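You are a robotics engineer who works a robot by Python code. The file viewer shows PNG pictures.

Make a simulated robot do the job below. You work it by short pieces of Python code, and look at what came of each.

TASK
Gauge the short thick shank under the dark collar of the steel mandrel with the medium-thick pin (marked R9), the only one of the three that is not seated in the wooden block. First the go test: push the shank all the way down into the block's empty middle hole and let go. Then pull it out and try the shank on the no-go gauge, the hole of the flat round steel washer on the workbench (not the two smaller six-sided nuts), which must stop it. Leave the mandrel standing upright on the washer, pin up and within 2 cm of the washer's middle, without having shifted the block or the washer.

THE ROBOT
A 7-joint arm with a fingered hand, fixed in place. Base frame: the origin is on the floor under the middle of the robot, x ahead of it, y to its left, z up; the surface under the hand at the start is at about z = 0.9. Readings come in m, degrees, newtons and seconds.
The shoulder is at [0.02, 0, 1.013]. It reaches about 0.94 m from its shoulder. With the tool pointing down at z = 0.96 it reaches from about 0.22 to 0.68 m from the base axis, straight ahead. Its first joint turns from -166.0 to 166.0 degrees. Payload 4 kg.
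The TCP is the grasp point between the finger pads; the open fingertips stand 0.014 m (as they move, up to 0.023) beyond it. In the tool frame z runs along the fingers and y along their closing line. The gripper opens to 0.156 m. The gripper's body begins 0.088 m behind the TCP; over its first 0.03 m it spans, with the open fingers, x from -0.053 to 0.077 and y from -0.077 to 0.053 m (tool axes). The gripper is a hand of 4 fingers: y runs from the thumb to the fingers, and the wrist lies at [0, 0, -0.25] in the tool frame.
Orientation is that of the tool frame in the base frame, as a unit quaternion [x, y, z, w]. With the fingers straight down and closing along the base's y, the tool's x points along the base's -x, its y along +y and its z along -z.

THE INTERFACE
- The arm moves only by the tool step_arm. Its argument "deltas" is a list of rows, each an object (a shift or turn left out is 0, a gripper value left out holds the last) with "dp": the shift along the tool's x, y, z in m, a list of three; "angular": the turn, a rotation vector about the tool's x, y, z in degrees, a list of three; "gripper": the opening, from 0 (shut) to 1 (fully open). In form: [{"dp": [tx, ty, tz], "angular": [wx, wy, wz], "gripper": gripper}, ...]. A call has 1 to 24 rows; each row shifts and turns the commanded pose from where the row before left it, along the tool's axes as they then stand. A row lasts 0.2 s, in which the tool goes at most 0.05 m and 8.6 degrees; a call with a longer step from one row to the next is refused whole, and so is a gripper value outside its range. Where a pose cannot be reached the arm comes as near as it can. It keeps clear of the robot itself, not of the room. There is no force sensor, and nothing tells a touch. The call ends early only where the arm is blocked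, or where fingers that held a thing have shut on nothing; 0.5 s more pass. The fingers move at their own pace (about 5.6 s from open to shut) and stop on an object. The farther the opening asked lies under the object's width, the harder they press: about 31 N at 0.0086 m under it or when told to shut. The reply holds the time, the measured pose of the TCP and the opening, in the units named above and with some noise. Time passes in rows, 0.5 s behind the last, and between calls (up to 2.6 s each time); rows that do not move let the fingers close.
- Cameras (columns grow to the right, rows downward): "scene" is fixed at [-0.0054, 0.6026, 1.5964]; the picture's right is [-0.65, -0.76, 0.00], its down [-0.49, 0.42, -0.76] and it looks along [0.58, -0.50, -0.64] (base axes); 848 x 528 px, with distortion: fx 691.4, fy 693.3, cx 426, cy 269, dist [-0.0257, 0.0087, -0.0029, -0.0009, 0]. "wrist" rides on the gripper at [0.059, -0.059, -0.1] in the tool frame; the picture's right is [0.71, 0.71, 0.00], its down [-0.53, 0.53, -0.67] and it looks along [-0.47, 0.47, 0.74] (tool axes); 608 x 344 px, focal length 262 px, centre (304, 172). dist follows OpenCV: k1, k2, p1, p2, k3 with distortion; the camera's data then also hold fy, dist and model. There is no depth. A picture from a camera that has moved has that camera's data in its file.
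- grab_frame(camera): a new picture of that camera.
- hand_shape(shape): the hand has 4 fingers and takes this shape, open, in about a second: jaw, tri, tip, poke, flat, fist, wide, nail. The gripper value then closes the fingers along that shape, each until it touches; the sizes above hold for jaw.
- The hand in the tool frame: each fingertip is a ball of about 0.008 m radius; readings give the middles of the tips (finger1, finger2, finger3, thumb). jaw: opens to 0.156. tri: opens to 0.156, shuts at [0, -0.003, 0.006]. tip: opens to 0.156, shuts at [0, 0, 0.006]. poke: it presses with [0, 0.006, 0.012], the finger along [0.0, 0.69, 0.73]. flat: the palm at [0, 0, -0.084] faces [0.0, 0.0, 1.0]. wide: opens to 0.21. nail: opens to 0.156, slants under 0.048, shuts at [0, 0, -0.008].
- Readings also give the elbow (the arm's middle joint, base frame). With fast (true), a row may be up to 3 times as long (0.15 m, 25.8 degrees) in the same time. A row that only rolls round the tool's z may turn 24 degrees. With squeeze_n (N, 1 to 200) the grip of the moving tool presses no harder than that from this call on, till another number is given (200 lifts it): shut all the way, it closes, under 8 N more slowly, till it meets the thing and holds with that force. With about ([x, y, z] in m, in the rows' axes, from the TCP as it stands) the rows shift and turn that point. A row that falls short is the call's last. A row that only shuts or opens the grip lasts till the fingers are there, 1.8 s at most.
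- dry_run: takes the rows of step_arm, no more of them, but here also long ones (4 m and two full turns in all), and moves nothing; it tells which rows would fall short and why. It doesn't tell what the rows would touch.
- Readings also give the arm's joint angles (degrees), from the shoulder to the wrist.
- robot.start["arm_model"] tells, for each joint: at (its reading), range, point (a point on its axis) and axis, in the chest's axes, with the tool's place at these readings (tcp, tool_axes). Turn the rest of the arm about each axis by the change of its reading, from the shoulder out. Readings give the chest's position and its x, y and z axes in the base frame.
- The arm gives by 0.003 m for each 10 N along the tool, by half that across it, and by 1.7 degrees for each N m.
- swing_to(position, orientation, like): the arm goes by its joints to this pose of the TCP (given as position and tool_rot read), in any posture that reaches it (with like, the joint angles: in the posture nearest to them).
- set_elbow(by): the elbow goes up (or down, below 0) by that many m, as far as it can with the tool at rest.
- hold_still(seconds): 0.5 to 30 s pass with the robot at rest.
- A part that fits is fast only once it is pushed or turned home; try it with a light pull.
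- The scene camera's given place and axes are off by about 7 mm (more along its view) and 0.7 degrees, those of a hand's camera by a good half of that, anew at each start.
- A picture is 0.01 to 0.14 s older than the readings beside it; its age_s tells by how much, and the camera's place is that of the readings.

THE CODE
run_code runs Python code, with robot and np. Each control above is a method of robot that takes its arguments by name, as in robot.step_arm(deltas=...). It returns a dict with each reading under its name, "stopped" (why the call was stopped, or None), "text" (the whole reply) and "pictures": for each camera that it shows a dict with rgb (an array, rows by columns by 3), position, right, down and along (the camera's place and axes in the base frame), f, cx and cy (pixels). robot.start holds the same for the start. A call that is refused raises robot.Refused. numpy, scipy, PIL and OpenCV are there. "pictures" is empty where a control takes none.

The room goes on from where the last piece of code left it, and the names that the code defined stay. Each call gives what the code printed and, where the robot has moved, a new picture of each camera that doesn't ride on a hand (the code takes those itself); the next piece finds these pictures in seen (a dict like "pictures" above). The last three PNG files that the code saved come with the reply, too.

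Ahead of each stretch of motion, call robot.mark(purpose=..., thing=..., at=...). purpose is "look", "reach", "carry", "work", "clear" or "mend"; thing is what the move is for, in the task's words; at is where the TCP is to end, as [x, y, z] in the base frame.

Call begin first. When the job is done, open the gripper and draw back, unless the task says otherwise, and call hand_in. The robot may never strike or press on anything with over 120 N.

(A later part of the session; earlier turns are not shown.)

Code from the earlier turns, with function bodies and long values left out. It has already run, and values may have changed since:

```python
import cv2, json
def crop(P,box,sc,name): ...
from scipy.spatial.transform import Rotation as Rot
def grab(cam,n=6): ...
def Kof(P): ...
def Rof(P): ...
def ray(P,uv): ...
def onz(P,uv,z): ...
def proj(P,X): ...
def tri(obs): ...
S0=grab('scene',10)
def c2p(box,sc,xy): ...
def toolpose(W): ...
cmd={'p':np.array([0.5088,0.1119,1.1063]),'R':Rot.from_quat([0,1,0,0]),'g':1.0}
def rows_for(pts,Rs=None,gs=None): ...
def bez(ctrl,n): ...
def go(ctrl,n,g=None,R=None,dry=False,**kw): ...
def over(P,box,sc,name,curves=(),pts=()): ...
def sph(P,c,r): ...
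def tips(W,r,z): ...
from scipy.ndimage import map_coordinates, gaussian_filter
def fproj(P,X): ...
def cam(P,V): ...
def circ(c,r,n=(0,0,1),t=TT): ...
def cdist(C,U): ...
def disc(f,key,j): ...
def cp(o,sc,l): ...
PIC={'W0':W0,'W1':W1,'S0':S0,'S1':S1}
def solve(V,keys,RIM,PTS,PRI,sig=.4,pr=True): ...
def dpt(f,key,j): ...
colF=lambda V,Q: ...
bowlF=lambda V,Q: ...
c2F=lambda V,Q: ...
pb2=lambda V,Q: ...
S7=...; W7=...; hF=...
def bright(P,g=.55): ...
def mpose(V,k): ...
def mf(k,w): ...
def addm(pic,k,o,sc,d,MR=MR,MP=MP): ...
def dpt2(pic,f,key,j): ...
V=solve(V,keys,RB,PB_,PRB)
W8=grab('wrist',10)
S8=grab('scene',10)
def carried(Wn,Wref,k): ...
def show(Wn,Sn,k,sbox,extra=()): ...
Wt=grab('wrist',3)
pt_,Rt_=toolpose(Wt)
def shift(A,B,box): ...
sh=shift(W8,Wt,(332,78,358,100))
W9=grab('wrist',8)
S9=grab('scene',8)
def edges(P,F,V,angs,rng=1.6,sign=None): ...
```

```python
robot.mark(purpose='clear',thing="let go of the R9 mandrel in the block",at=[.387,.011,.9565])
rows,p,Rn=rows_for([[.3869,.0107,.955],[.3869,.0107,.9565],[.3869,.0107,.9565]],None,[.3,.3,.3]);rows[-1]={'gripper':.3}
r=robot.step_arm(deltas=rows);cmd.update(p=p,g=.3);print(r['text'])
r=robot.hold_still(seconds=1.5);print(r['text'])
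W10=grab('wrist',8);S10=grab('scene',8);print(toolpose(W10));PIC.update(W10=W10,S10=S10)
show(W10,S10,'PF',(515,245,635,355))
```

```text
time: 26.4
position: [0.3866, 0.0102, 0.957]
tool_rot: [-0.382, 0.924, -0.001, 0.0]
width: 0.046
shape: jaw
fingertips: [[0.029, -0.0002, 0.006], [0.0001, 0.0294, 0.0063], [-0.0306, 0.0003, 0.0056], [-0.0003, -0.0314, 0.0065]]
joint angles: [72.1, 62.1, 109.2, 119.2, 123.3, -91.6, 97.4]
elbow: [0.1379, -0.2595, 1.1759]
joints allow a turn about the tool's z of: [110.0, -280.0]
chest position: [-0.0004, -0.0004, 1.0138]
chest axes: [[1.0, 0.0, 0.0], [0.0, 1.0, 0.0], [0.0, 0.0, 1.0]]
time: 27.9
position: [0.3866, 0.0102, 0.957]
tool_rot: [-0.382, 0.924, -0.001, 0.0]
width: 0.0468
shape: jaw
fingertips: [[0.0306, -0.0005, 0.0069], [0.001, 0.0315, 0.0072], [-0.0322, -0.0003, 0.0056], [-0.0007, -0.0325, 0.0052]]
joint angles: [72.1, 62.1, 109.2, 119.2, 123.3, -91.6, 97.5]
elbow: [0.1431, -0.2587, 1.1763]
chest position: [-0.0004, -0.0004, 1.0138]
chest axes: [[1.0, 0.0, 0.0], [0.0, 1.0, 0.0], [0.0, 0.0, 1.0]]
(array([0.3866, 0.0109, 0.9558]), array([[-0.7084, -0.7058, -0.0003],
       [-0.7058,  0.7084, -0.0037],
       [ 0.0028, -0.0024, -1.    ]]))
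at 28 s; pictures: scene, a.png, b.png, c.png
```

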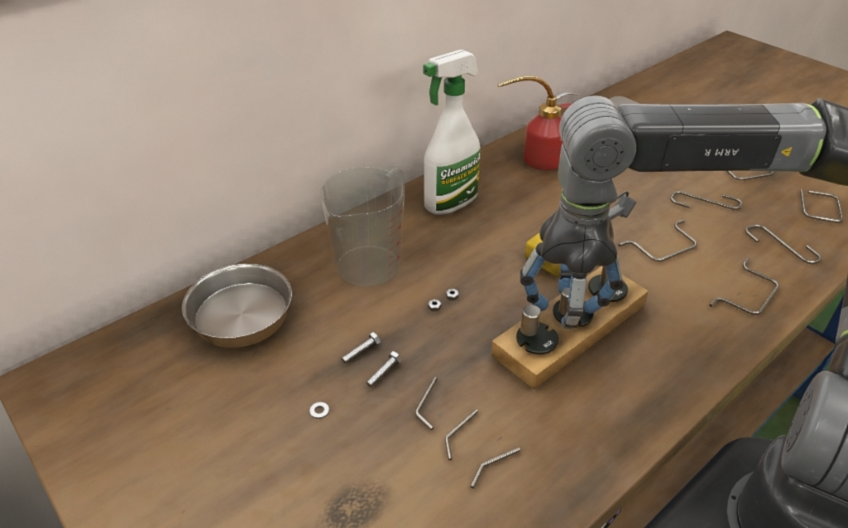

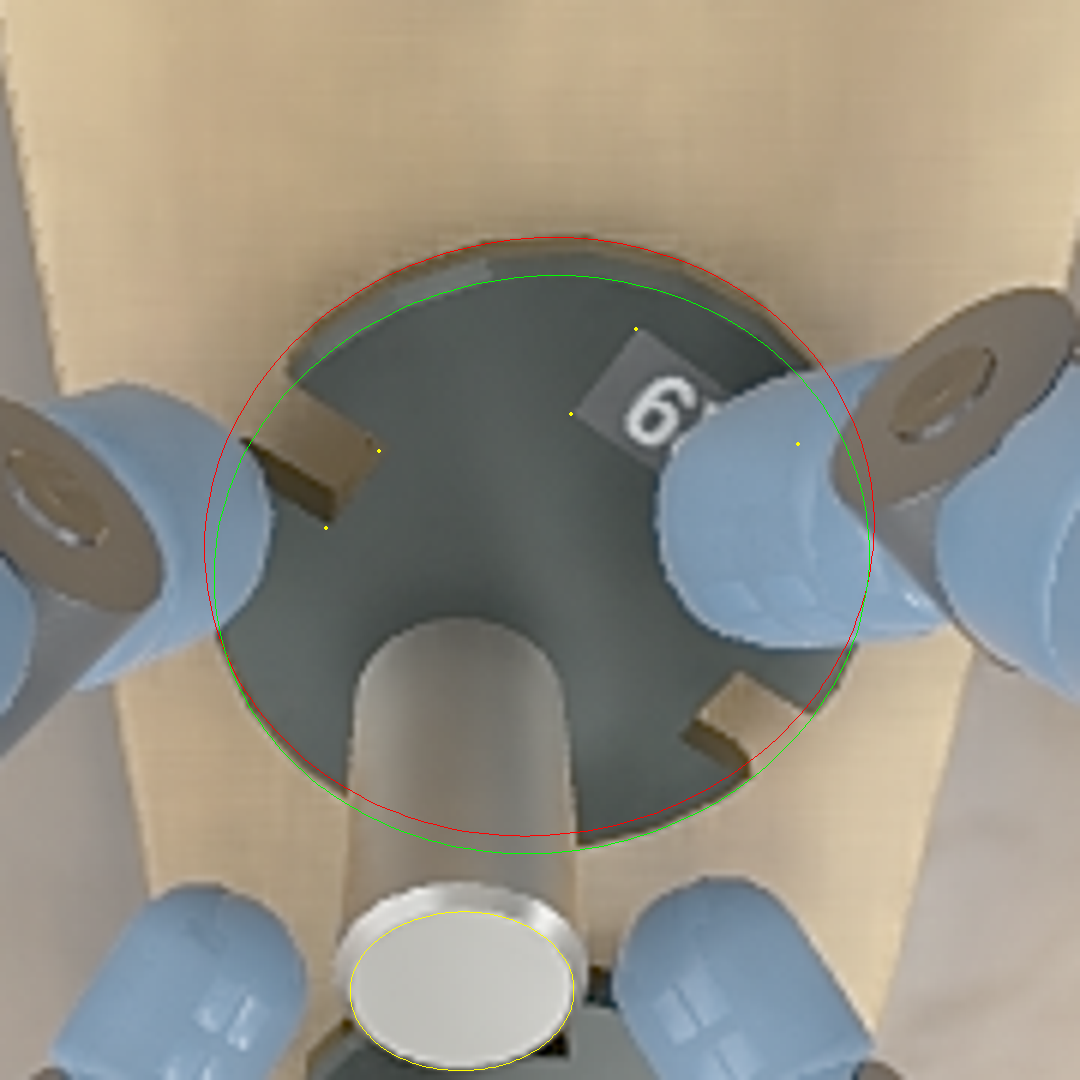

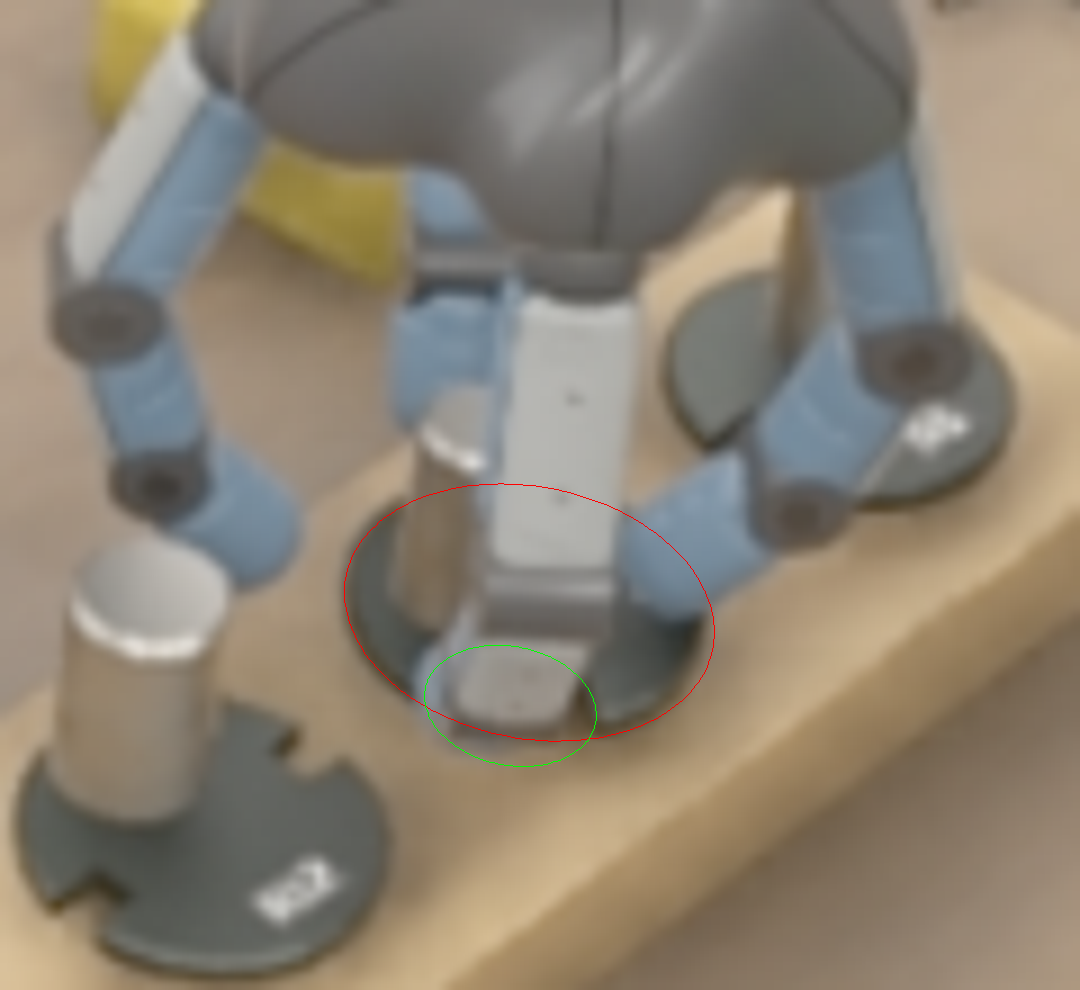

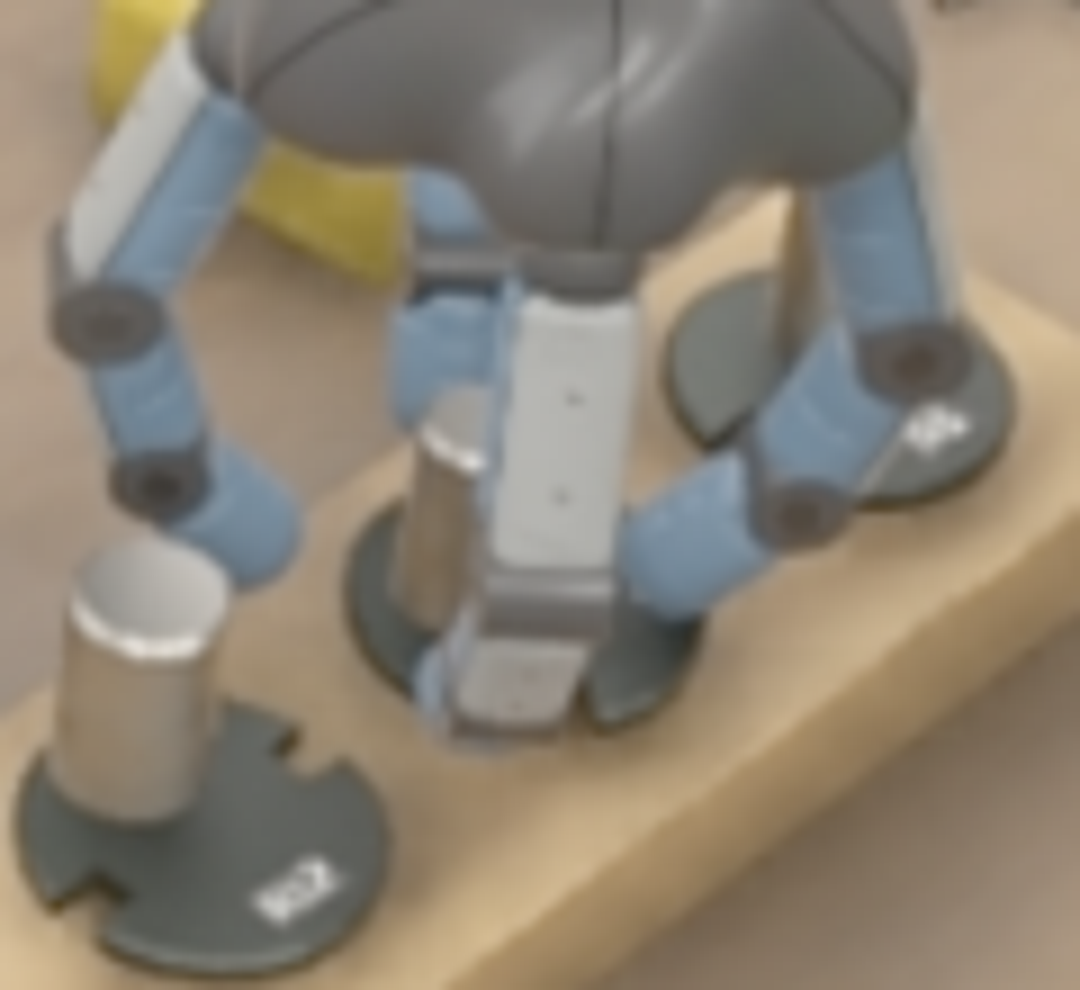

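```python
h=V['hole']
Q=cam(S7,V);over(bright(Q),(555,300,595,330),24,'a.png',[fproj(Q,circ([h[0],h[1],z],.017)) for z in(h[2],.912,.905)])
Q=cam(W7,V);over(bright(Q),(285,0,350,65),14,'b.png',[fproj(Q,circ([h[0],h[1],z],.017)) for z in(h[2],.912,.905)])
mr_=[];mp_=[];V['PG']=V['PF'].copy()
addm('W10','PG',(230,20),6,{'o-':(638,327),'i-':(573,413),'n--':(382,450),'n+-':(331,523),'n++':(680,736),'near':[(290,352),(400,272),(550,235),(700,272),(810,362)],'far':[(218,640),(260,725),(340,795),(585,847),(680,822),(750,778),(850,665)],'pt':[(350,985),(462,908),(573,985),(462,1067)],'pb':[(462,617),(385,645),(540,645)]},mr_,mp_)
V=solve(V,['PG'],mr_,mp_,[])
```

```text
PG [ 0.38    0.0017  0.9368 -0.0028  0.0007  0.9613] +- [0.0001 0.0002 0.0003 0.0049 0.004  0.0051]
rms [0.66, 0.23, 0.13, 0.35, 0.25, 0.05, 0.05, 0.32, 0.05]
at 28 s; pictures: a.png, b.png
```

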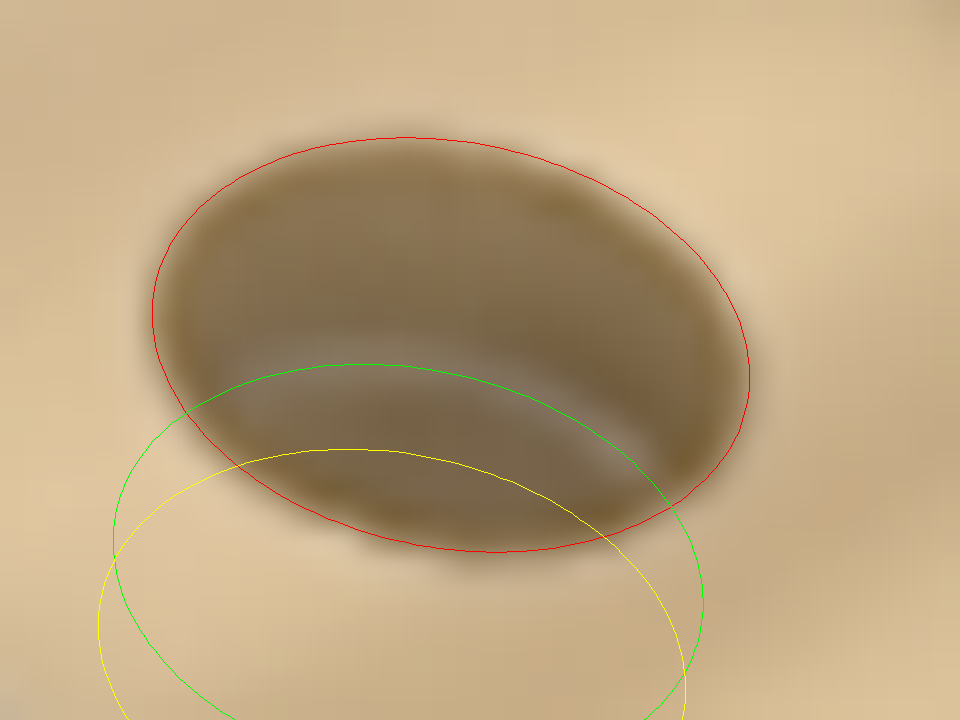

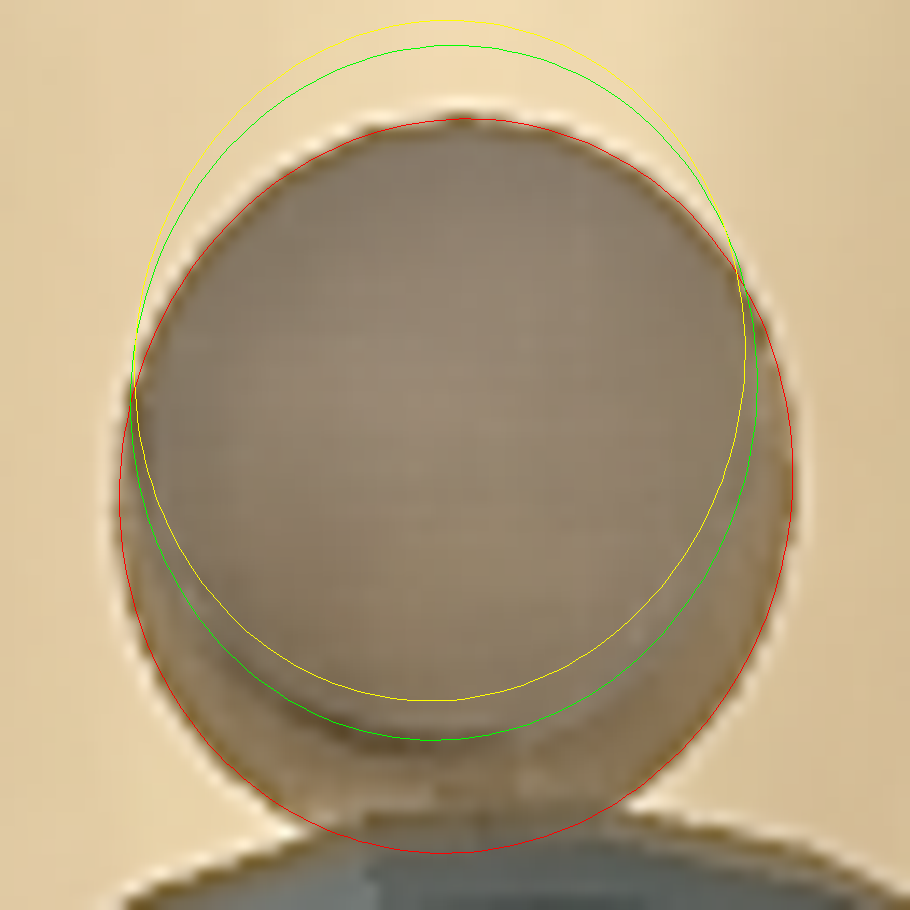

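```python
robot.mark(purpose='reach',thing="R9 mandrel in the block",at=[.387,.011,.9565])
r=robot.step_arm(deltas=[{'gripper':0.0}],squeeze_n=25);cmd['g']=0.;print(r['text'])
W11=grab('wrist',6);PIC.update(W11=W11);print(toolpose(W11)[0])
Q=cam(W11,V);over(bright(Q),(230,20,410,200),6,'d.png',[fproj(Q,mf('PG',w)(V)) for w in('near','top','pt')])
if .011<r['width']<.0165:
    robot.mark(purpose='work',thing="pull the R9 mandrel out of the block",at=[.387,.011,.99])
    r=go([[.3869,.0107,.99]],8)
    W12=grab('wrist',8);S12=grab('scene',8);print(toolpose(W12));PIC.update(W12=W12,S12=S12)
    V['PH']=carried(W12,W10,'PG');show(W12,S12,'PH',(515,245,635,355))
    for box in((505,355,560,392),(625,280,655,312)):print(shift(S0,S12,box))
```

```text
time: 29.7
position: [0.3864, 0.0103, 0.9565]
tool_rot: [-0.382, 0.924, -0.001, 0.0]
width: 0.0117
shape: jaw
fingertips: [[0.0133, 0.0002, 0.0062], [-0.0002, 0.0124, 0.0056], [-0.0137, -0.0003, 0.0056], [0.0003, -0.0147, 0.0058]]
joint angles: [72.1, 62.1, 109.2, 119.2, 123.3, -91.5, 97.5]
elbow: [0.1422, -0.2589, 1.1754]
joints allow a turn about the tool's z of: [110.0, -280.0]
chest position: [-0.0004, -0.0004, 1.0138]
chest axes: [[1.0, 0.0, 0.0], [0.0, 1.0, 0.0], [0.0, 0.0, 1.0]]
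[0.3866 0.0103 0.9561]
time: 31.7
position: [0.3881, 0.011, 0.9895]
tool_rot: [-0.382, 0.924, -0.001, 0.0]
width: 0.0118
shape: jaw
fingertips: [[0.0133, 0.0002, 0.0062], [-0.0002, 0.0124, 0.0056], [-0.0137, -0.0003, 0.0056], [0.0003, -0.0147, 0.0058]]
joint angles: [72.2, 60.1, 112.5, 115.8, 126.4, -94.7, 96.3]
elbow: [0.1382, -0.2522, 1.1862]
joints allow a turn about the tool's z of: [110.0, -280.0]
chest position: [-0.0004, -0.0004, 1.0138]
chest axes: [[1.0, 0.0, 0.0], [0.0, 1.0, 0.0], [0.0, 0.0, 1.0]]
(array([0.3868, 0.0109, 0.9906]), array([[-0.7073, -0.7069,  0.0026],
       [-0.7069,  0.7073, -0.0012],
       [-0.001 , -0.0027, -1.    ]]))
(array([0, 0]), 0.995384931564331)
(array([0, 0]), 0.9832220673561096)
at 32 s; pictures: scene, a.png, b.png, c.png
```

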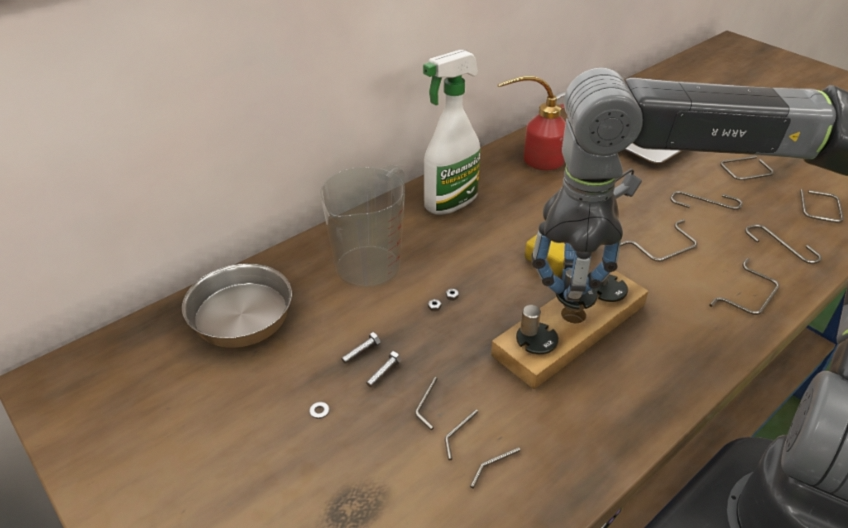

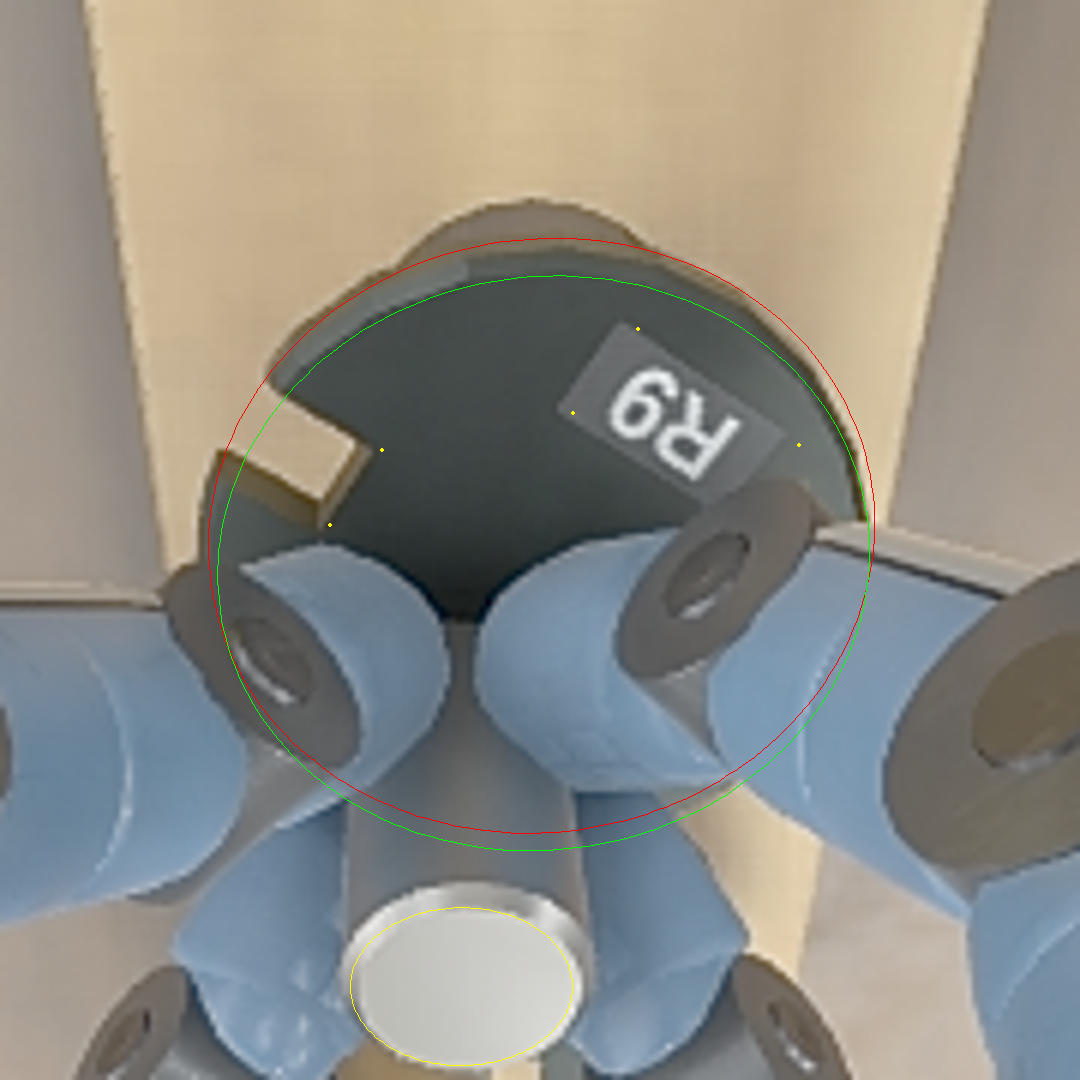

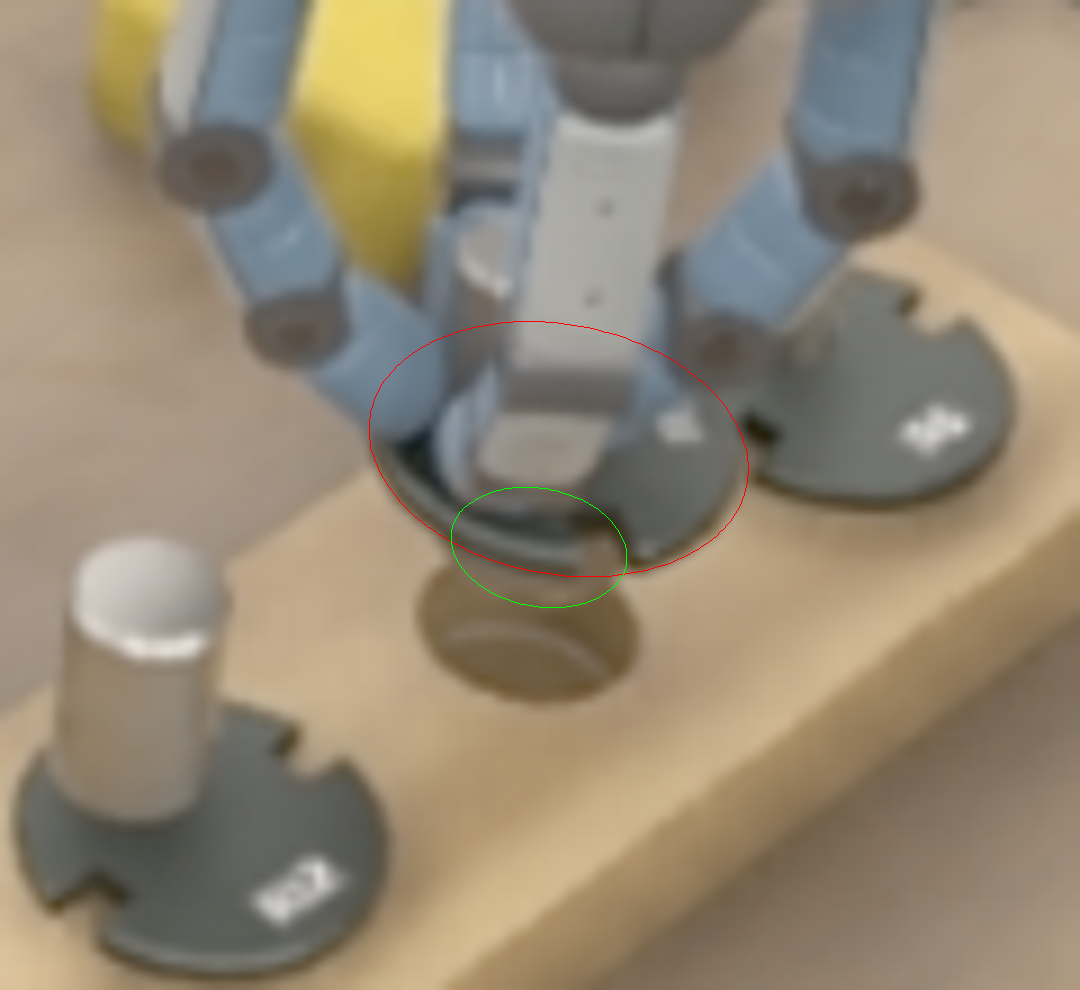

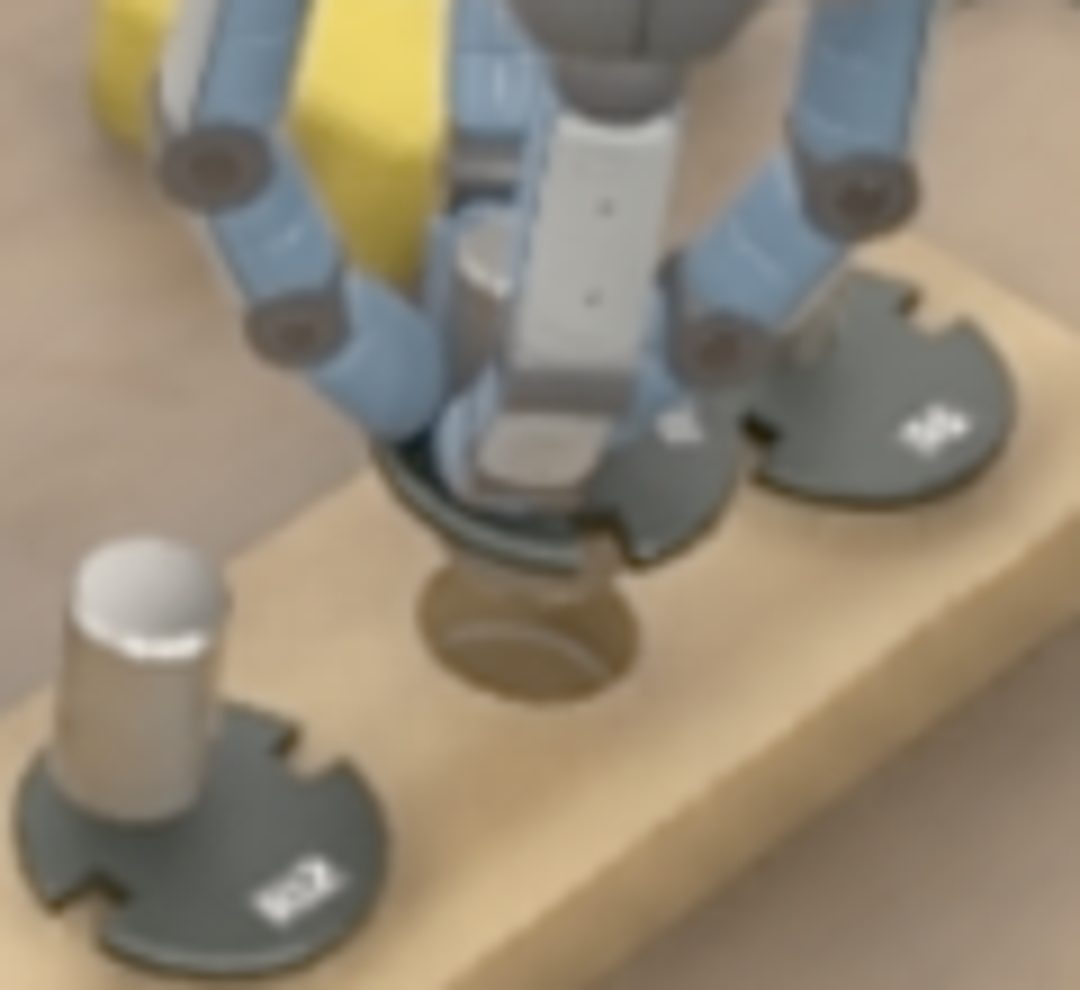

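```python
mr_=[];mp_=[]
addm('W12','PH',(230,20),6,{'o-':(619,319),'i-':(557,408),'o+':(785,434),'n--':(373,453),'n+-':(324,528),'near':[(266,372),(310,318),(375,272),(660,250),(740,295),(810,360),(855,450),(868,515)],'far':[(685,818),(735,790)],'pt':[(355,987),(467,908),(579,987),(467,1068)],'pb':[(462,621)]},mr_,mp_)
V=solve(V,['PH'],mr_,mp_,[lambda V:V['PH'][3:5]/.01])
pm,Rm=mpose(V,'PH');off=pm+Rm@[0,0,-.0249]-toolpose(W12)[0];print('shank end - TCP',off)
tw=V['washer']-off;print(tw)
ctrl=[[.3869,.0107,1.075],[.40,.04,1.075],[tw[0],tw[1],1.075],[tw[0],tw[1],1.0]]
pts,s=bez([cmd['p']]+ctrl,21)
print(np.c_[np.hypot(pts[:,0]+off[0]-.395,pts[:,1]+off[1]-.076),pts[:,2]+off[2]-.973][:11])
t=go(ctrl,21,dry=True);print(t)
if t.startswith('every'):
    robot.mark(purpose='carry',thing="R9 mandrel to the washer",at=[float(x) for x in tw])
    r=go(ctrl,21)
    W13=grab('wrist',8);S13=grab('scene',8);print(toolpose(W13));PIC.update(W13=W13,S13=S13)
    V['PI']=carried(W13,W12,'PH');print(V['PI']);show(W13,S13,'PI',(250,320,370,430),[circ(V['washer'],.012),circ(V['washer'],.0061)])
```

```text
PH [ 0.3808  0.0015  0.9721  0.0155 -0.0177  0.9967] +- [0.0001 0.0002 0.0003 0.0073 0.0058 0.0073]
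rms [0.48, 0.23, 0.19, 0.4, 0.35, 0.22, 0.32, 0.5, 0.74, 0.67]
shank end - TCP [-0.0055 -0.0091 -0.0434]
[0.4993 0.3573 0.946 ]
[[ 0.0756 -0.024 ]
 [ 0.0754 -0.0169]
 [ 0.0744 -0.0052]
 [ 0.0702  0.0102]
 [ 0.0585  0.026 ]
 [ 0.0386  0.0372]
 [ 0.0159  0.0438]
 [ 0.0206  0.0472]
 [ 0.0492  0.0486]
 [ 0.0803  0.0483]
 [ 0.1121  0.0465]]
every row is in reach
fingertips at the last pose, as now bent (base frame): [[0.491, 0.349, 0.994], [0.491, 0.367, 0.994], [0.51, 0.368, 0.994], [0.51, 0.348, 0.994]]
time: 36.4
position: [0.4988, 0.3587, 0.9995]
tool_rot: [-0.382, 0.924, -0.001, 0.0]
width: 0.012
shape: jaw
fingertips: [[0.0133, 0.0002, 0.0062], [-0.0002, 0.0124, 0.0056], [-0.014, -0.0007, 0.0053], [0.0002, -0.0133, 0.006]]
joint angles: [-5.4, 58.1, 77.6, 56.2, 123.0, -98.2, 105.6]
elbow: [0.2928, 0.064, 1.1805]
joints allow a turn about the tool's z of: [70.0, -280.0]
chest position: [-0.0004, -0.0004, 1.0138]
chest axes: [[1.0, 0.0, 0.0], [0.0, 1.0, 0.0], [0.0, 0.0, 1.0]]
(array([0.4993, 0.3574, 1.0003]), array([[-0.7082, -0.706 ,  0.0018],
       [-0.706 ,  0.7082, -0.0032],
       [ 0.001 , -0.0035, -1.    ]]))
[ 0.4933  0.3479  0.9819  0.0135 -0.017   0.9955]
at 36 s; pictures: scene, a.png, b.png, c.png
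```

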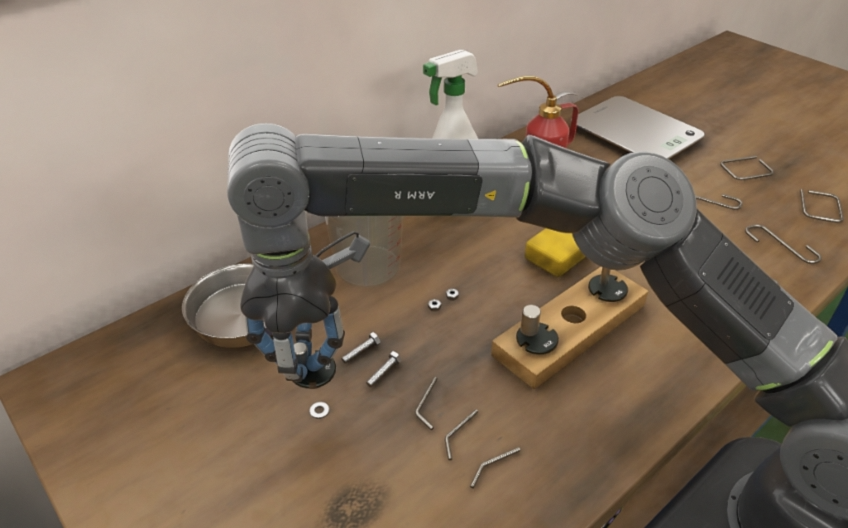

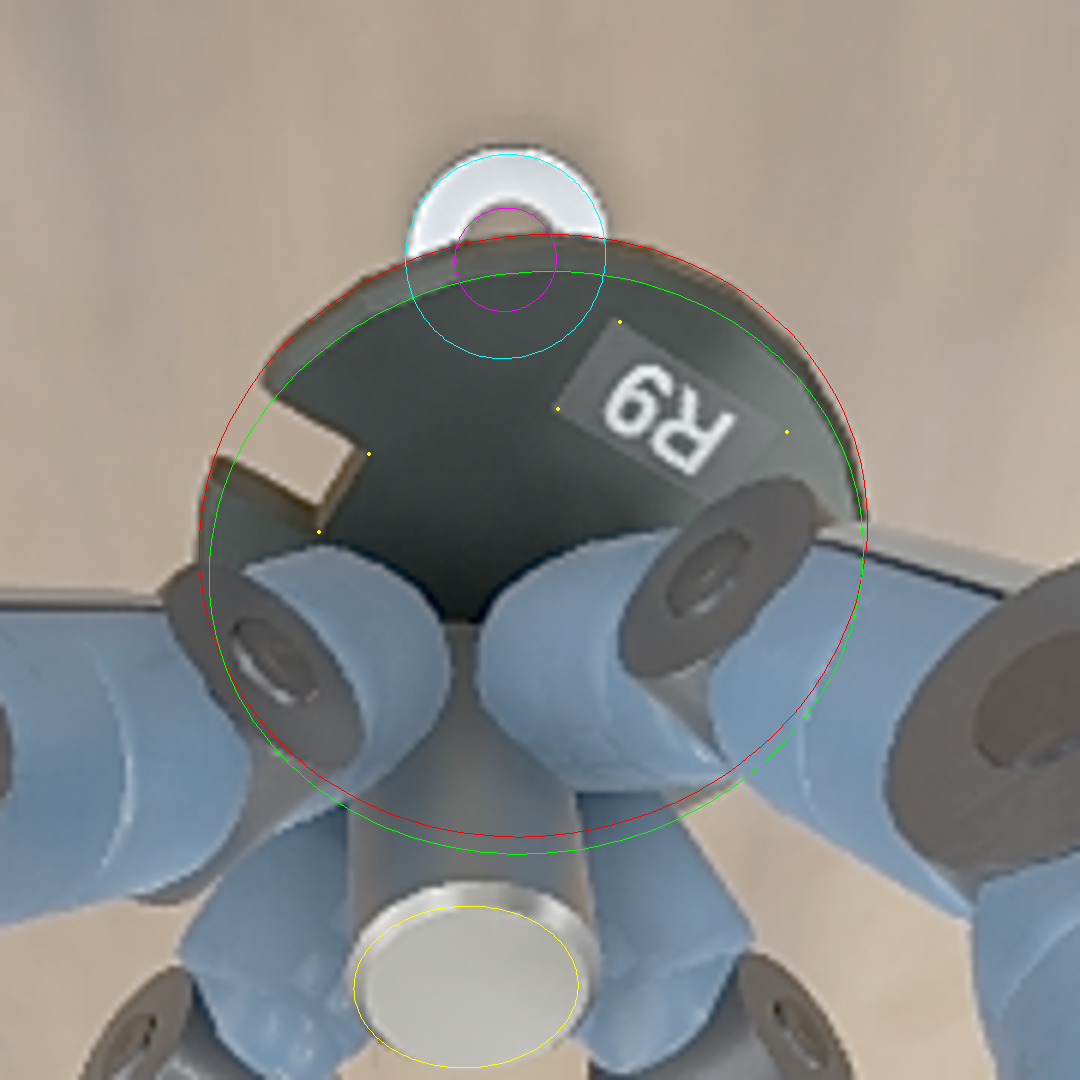

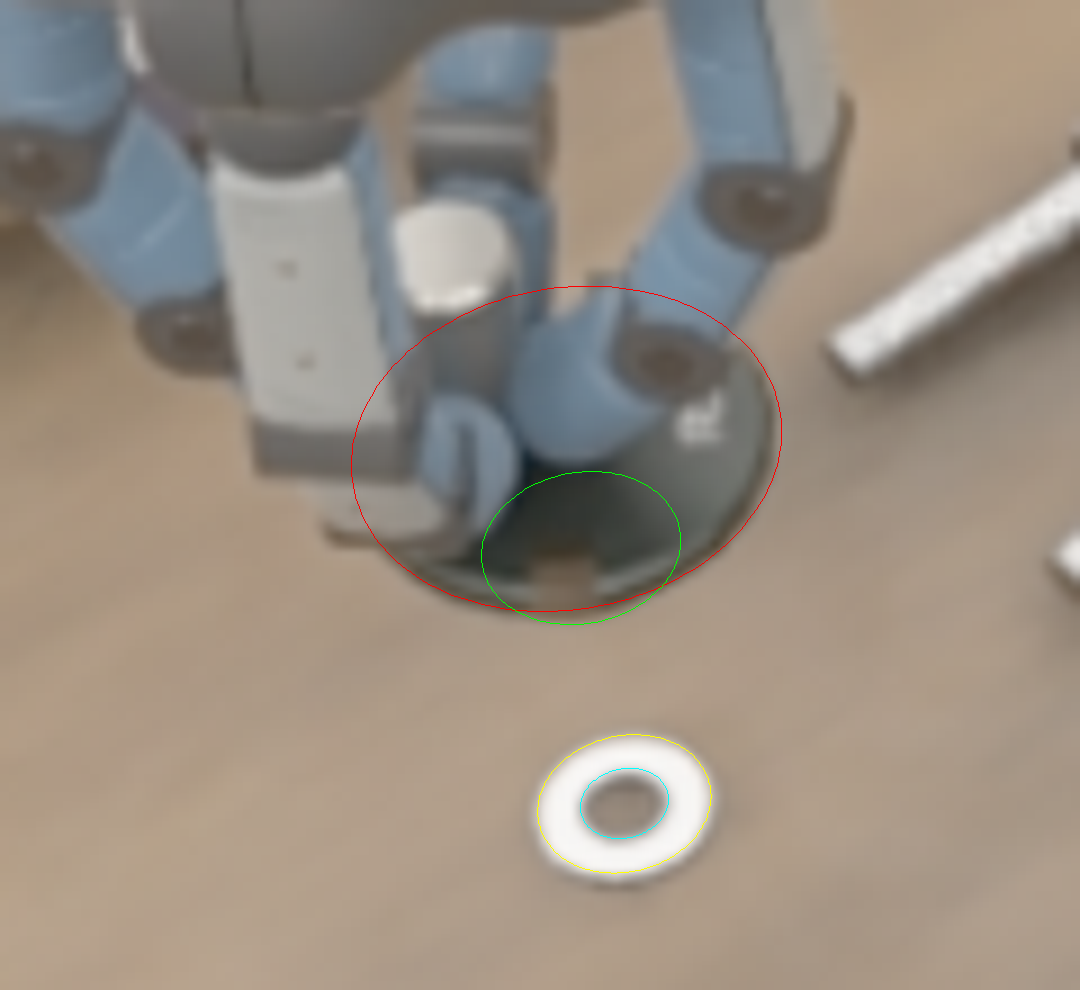

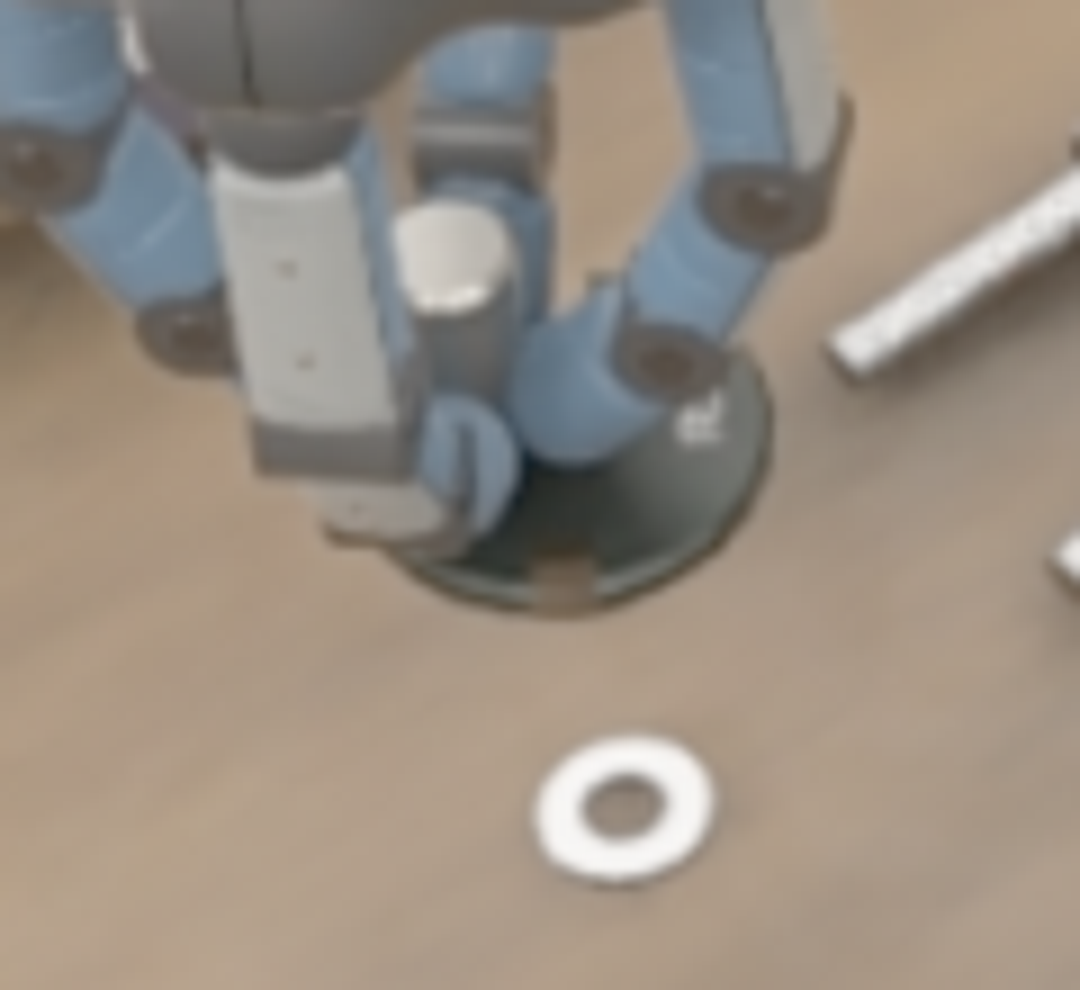

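```python
mr_=[];mp_=[]
addm('W13','PI',(230,20),6,{'o-':(614,315),'i-':(553,405),'o+':(779,430),'n--':(367,453),'n+-':(320,531),'near':[(260,376),(305,322),(370,273),(660,248),(740,295),(810,365),(853,450),(865,515)],'far':[(682,818),(735,788)],'pb':[(462,621)]},mr_,mp_)
addm('S13','PI',(250,320),9,{'ptc':(451,251),'near':[(400,565),(450,598),(510,613),(620,603),(700,565),(755,505),(776,430)]},mr_,mp_)
mr_.append(['W13',mf('PI','pt'),cp((230,20),6,[(363,987),(475,909),(586,987),(475,1068)])])
V=solve(V,['PI'],mr_,mp_,[])
V['w13']=V['washer'].copy();wF=lambda V,Q:circ(V['w13'],.012);wF2=lambda V,Q:circ(V['w13'],.0061)
V=solve(V,['w13'],[['W13',wF,cp((230,20),6,[(409,245),(435,182),(508,149),(580,180),(607,230)])],['W13',wF2,cp((230,20),6,[(460,238),(508,202),(553,228)])]],[],[lambda V:(V['w13'][2]-.9026)/.0002])
pm,Rm=mpose(V,'PI');print('shank end',pm+Rm@[0,0,-.0249],'tilt',np.degrees(V['PI'][3:5]))
show(W13,S13,'PI',(250,320,370,430),[wF(V,0),wF2(V,0)])
```

```text
PI [ 0.4934  0.348   0.9817  0.0235 -0.035   1.0035] +- [0.0001 0.0001 0.0002 0.009  0.0053 0.0073]
rms [0.49, 0.33, 0.25, 0.32, 0.53, 0.55, 0.41, 0.49, 0.34, 0.58, 0.43]
w13 [0.4935 0.3476 0.9026] +- [0.0001 0.0002 0.0002]
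rms [0.13, 0.06, 0.0]
shank end [0.4943 0.3486 0.9568] tilt [ 1.348  -2.0077]
at 36 s; pictures: a.png, b.png, c.png
```

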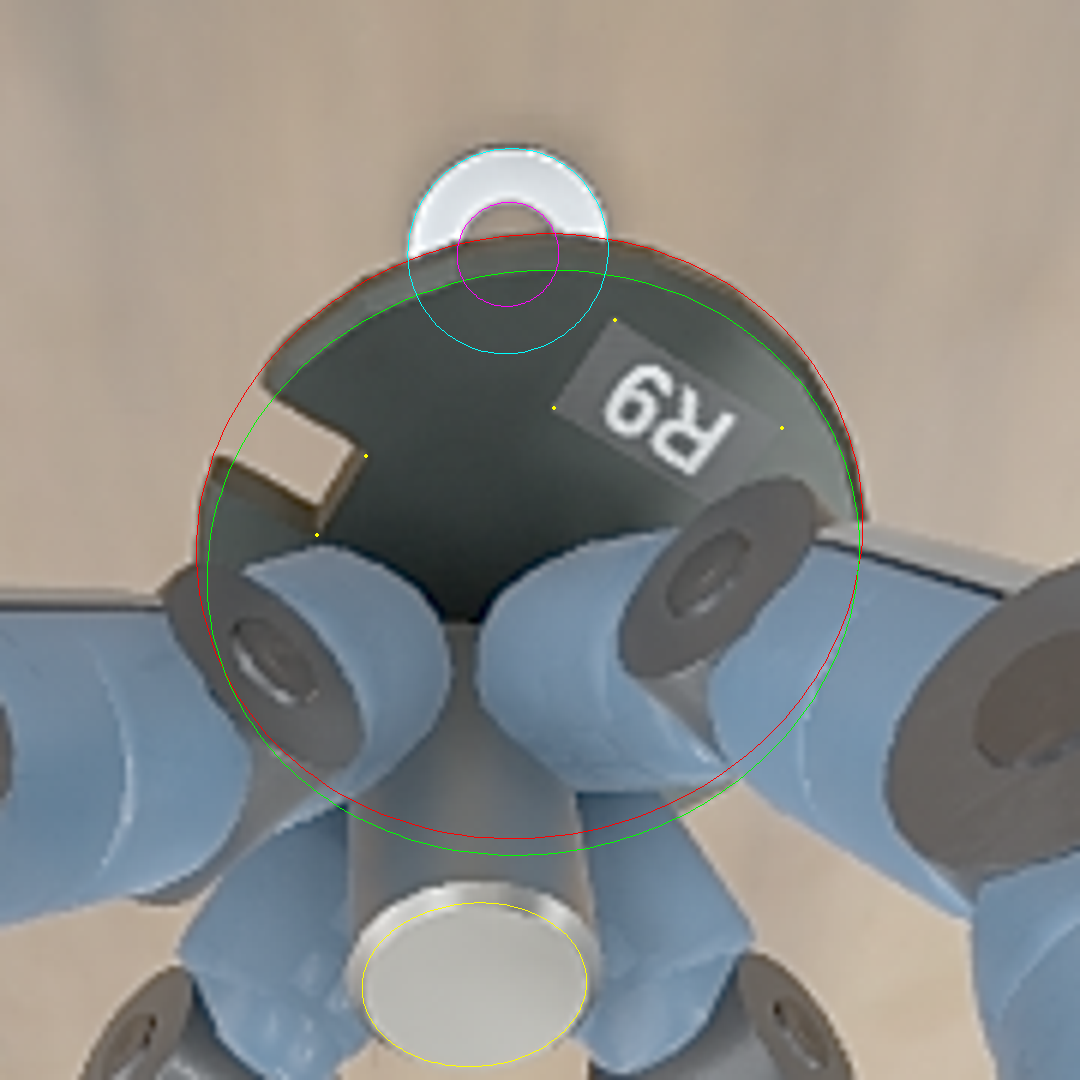

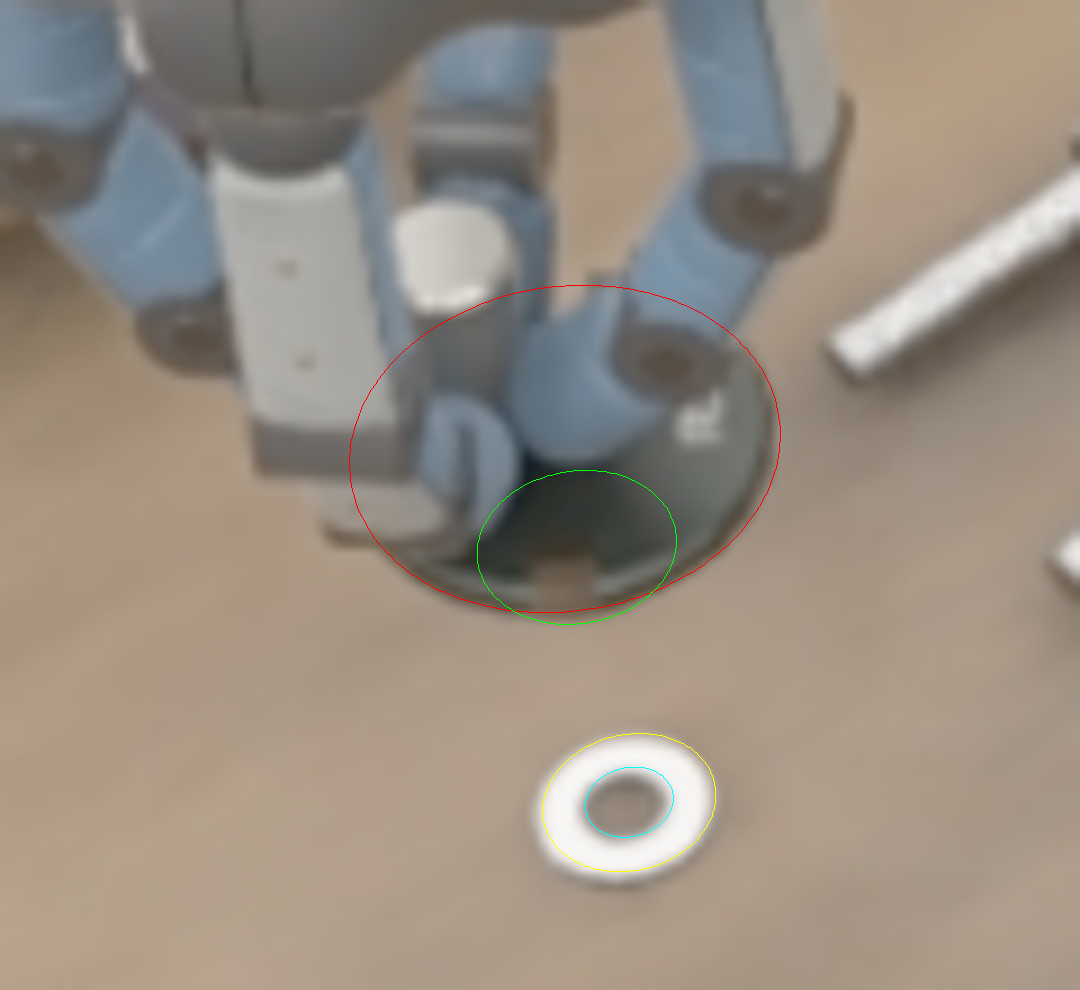

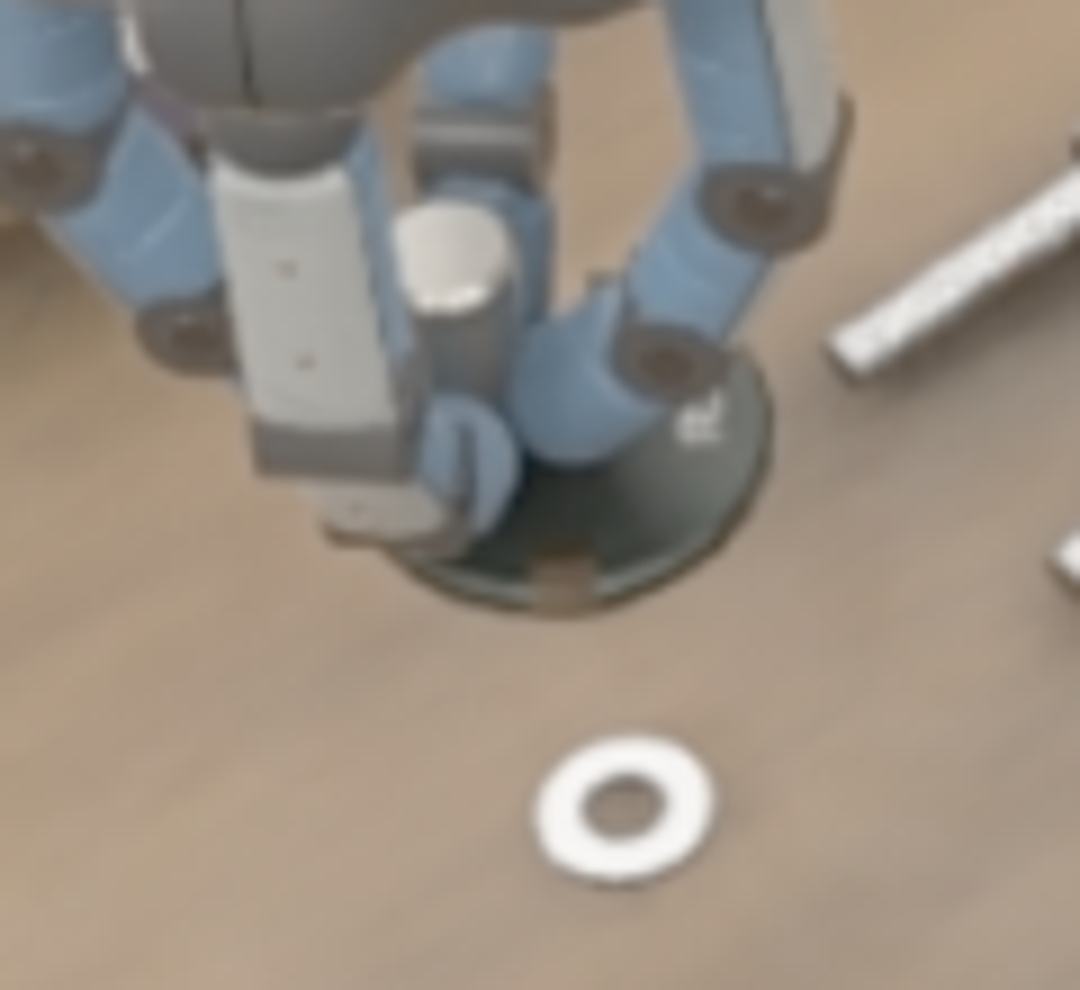

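```python
Dc=Rot.from_rotvec([-V['PI'][3],-V['PI'][4],0]);p13=toolpose(W13)[0]
off=Dc.apply(pm+Rm@[0,0,-.0249]-p13);tw=np.array([.4933,.3473,.9026])-off;print(off,tw)
n=14;u=np.arange(1,n+1)/n
zs=cmd['p'][2]+(tw[2]-.0018-cmd['p'][2])*(1-(1-u)**3*(1+3*u))
e=(1-np.cos(np.pi*np.clip(np.arange(1,n+1)/7,0,1)))/2
pts=np.c_[cmd['p'][0]+(tw[0]-cmd['p'][0])*e,cmd['p'][1]+(tw[1]-cmd['p'][1])*e,zs];print(zs-tw[2])
Rs=[Rot.from_rotvec(Dc.as_rotvec()*x)*cmd['R'] for x in e]
rows,p,Rn=rows_for(pts,Rs)
robot.mark(purpose='carry',thing="R9 mandrel's shank onto the washer's hole",at=[float(x) for x in tw])
r=robot.step_arm(deltas=rows);cmd.update(p=p,R=Rn);print(r['text'],cmd['p'])
W14=grab('wrist',8);S14=grab('scene',8);print(toolpose(W14));PIC.update(W14=W14,S14=S14)
V['PJ']=carried(W14,W13,'PI');print(V['PJ']);show(W14,S14,'PJ',(250,330,370,440),[circ(V['washer'],.012)])
```

```text
[-0.0065 -0.0099 -0.0431] [0.4998 0.3572 0.9457]
[ 0.0527  0.0487  0.0429  0.0362  0.0291  0.0221  0.0157  0.0102  0.0057  0.0023  0.0001 -0.0012 -0.0017 -0.0018]
time: 39.8
position: [0.5, 0.3574, 0.9457]
tool_rot: [-0.383, 0.924, -0.005, -0.019]
width: 0.0128
shape: jaw
fingertips: [[0.0133, 0.0002, 0.0062], [-0.0002, 0.0124, 0.0056], [-0.014, -0.0007, 0.0053], [0.0001, -0.0131, 0.0052]]
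joint angles: [-4.5, 62.6, 77.0, 59.7, 120.9, -95.5, 107.1]
elbow: [0.3089, 0.0606, 1.1576]
joints allow a turn about the tool's z of: [70.0, -280.0]
chest position: [-0.0004, -0.0004, 1.0138]
chest axes: [[1.0, 0.0, 0.0], [0.0, 1.0, 0.0], [0.0, 0.0, 1.0]] [0.4998 0.3572 0.9439]
(array([0.5014, 0.357 , 0.946 ]), array([[-0.7065, -0.707 , -0.0325],
       [-0.7065,  0.7072, -0.0261],
       [ 0.0414,  0.0045, -0.9991]]))
[ 0.4949  0.3471  0.9278  0.0007 -0.0007  1.0048]
at 40 s; pictures: scene, a.png, b.png, c.png
```

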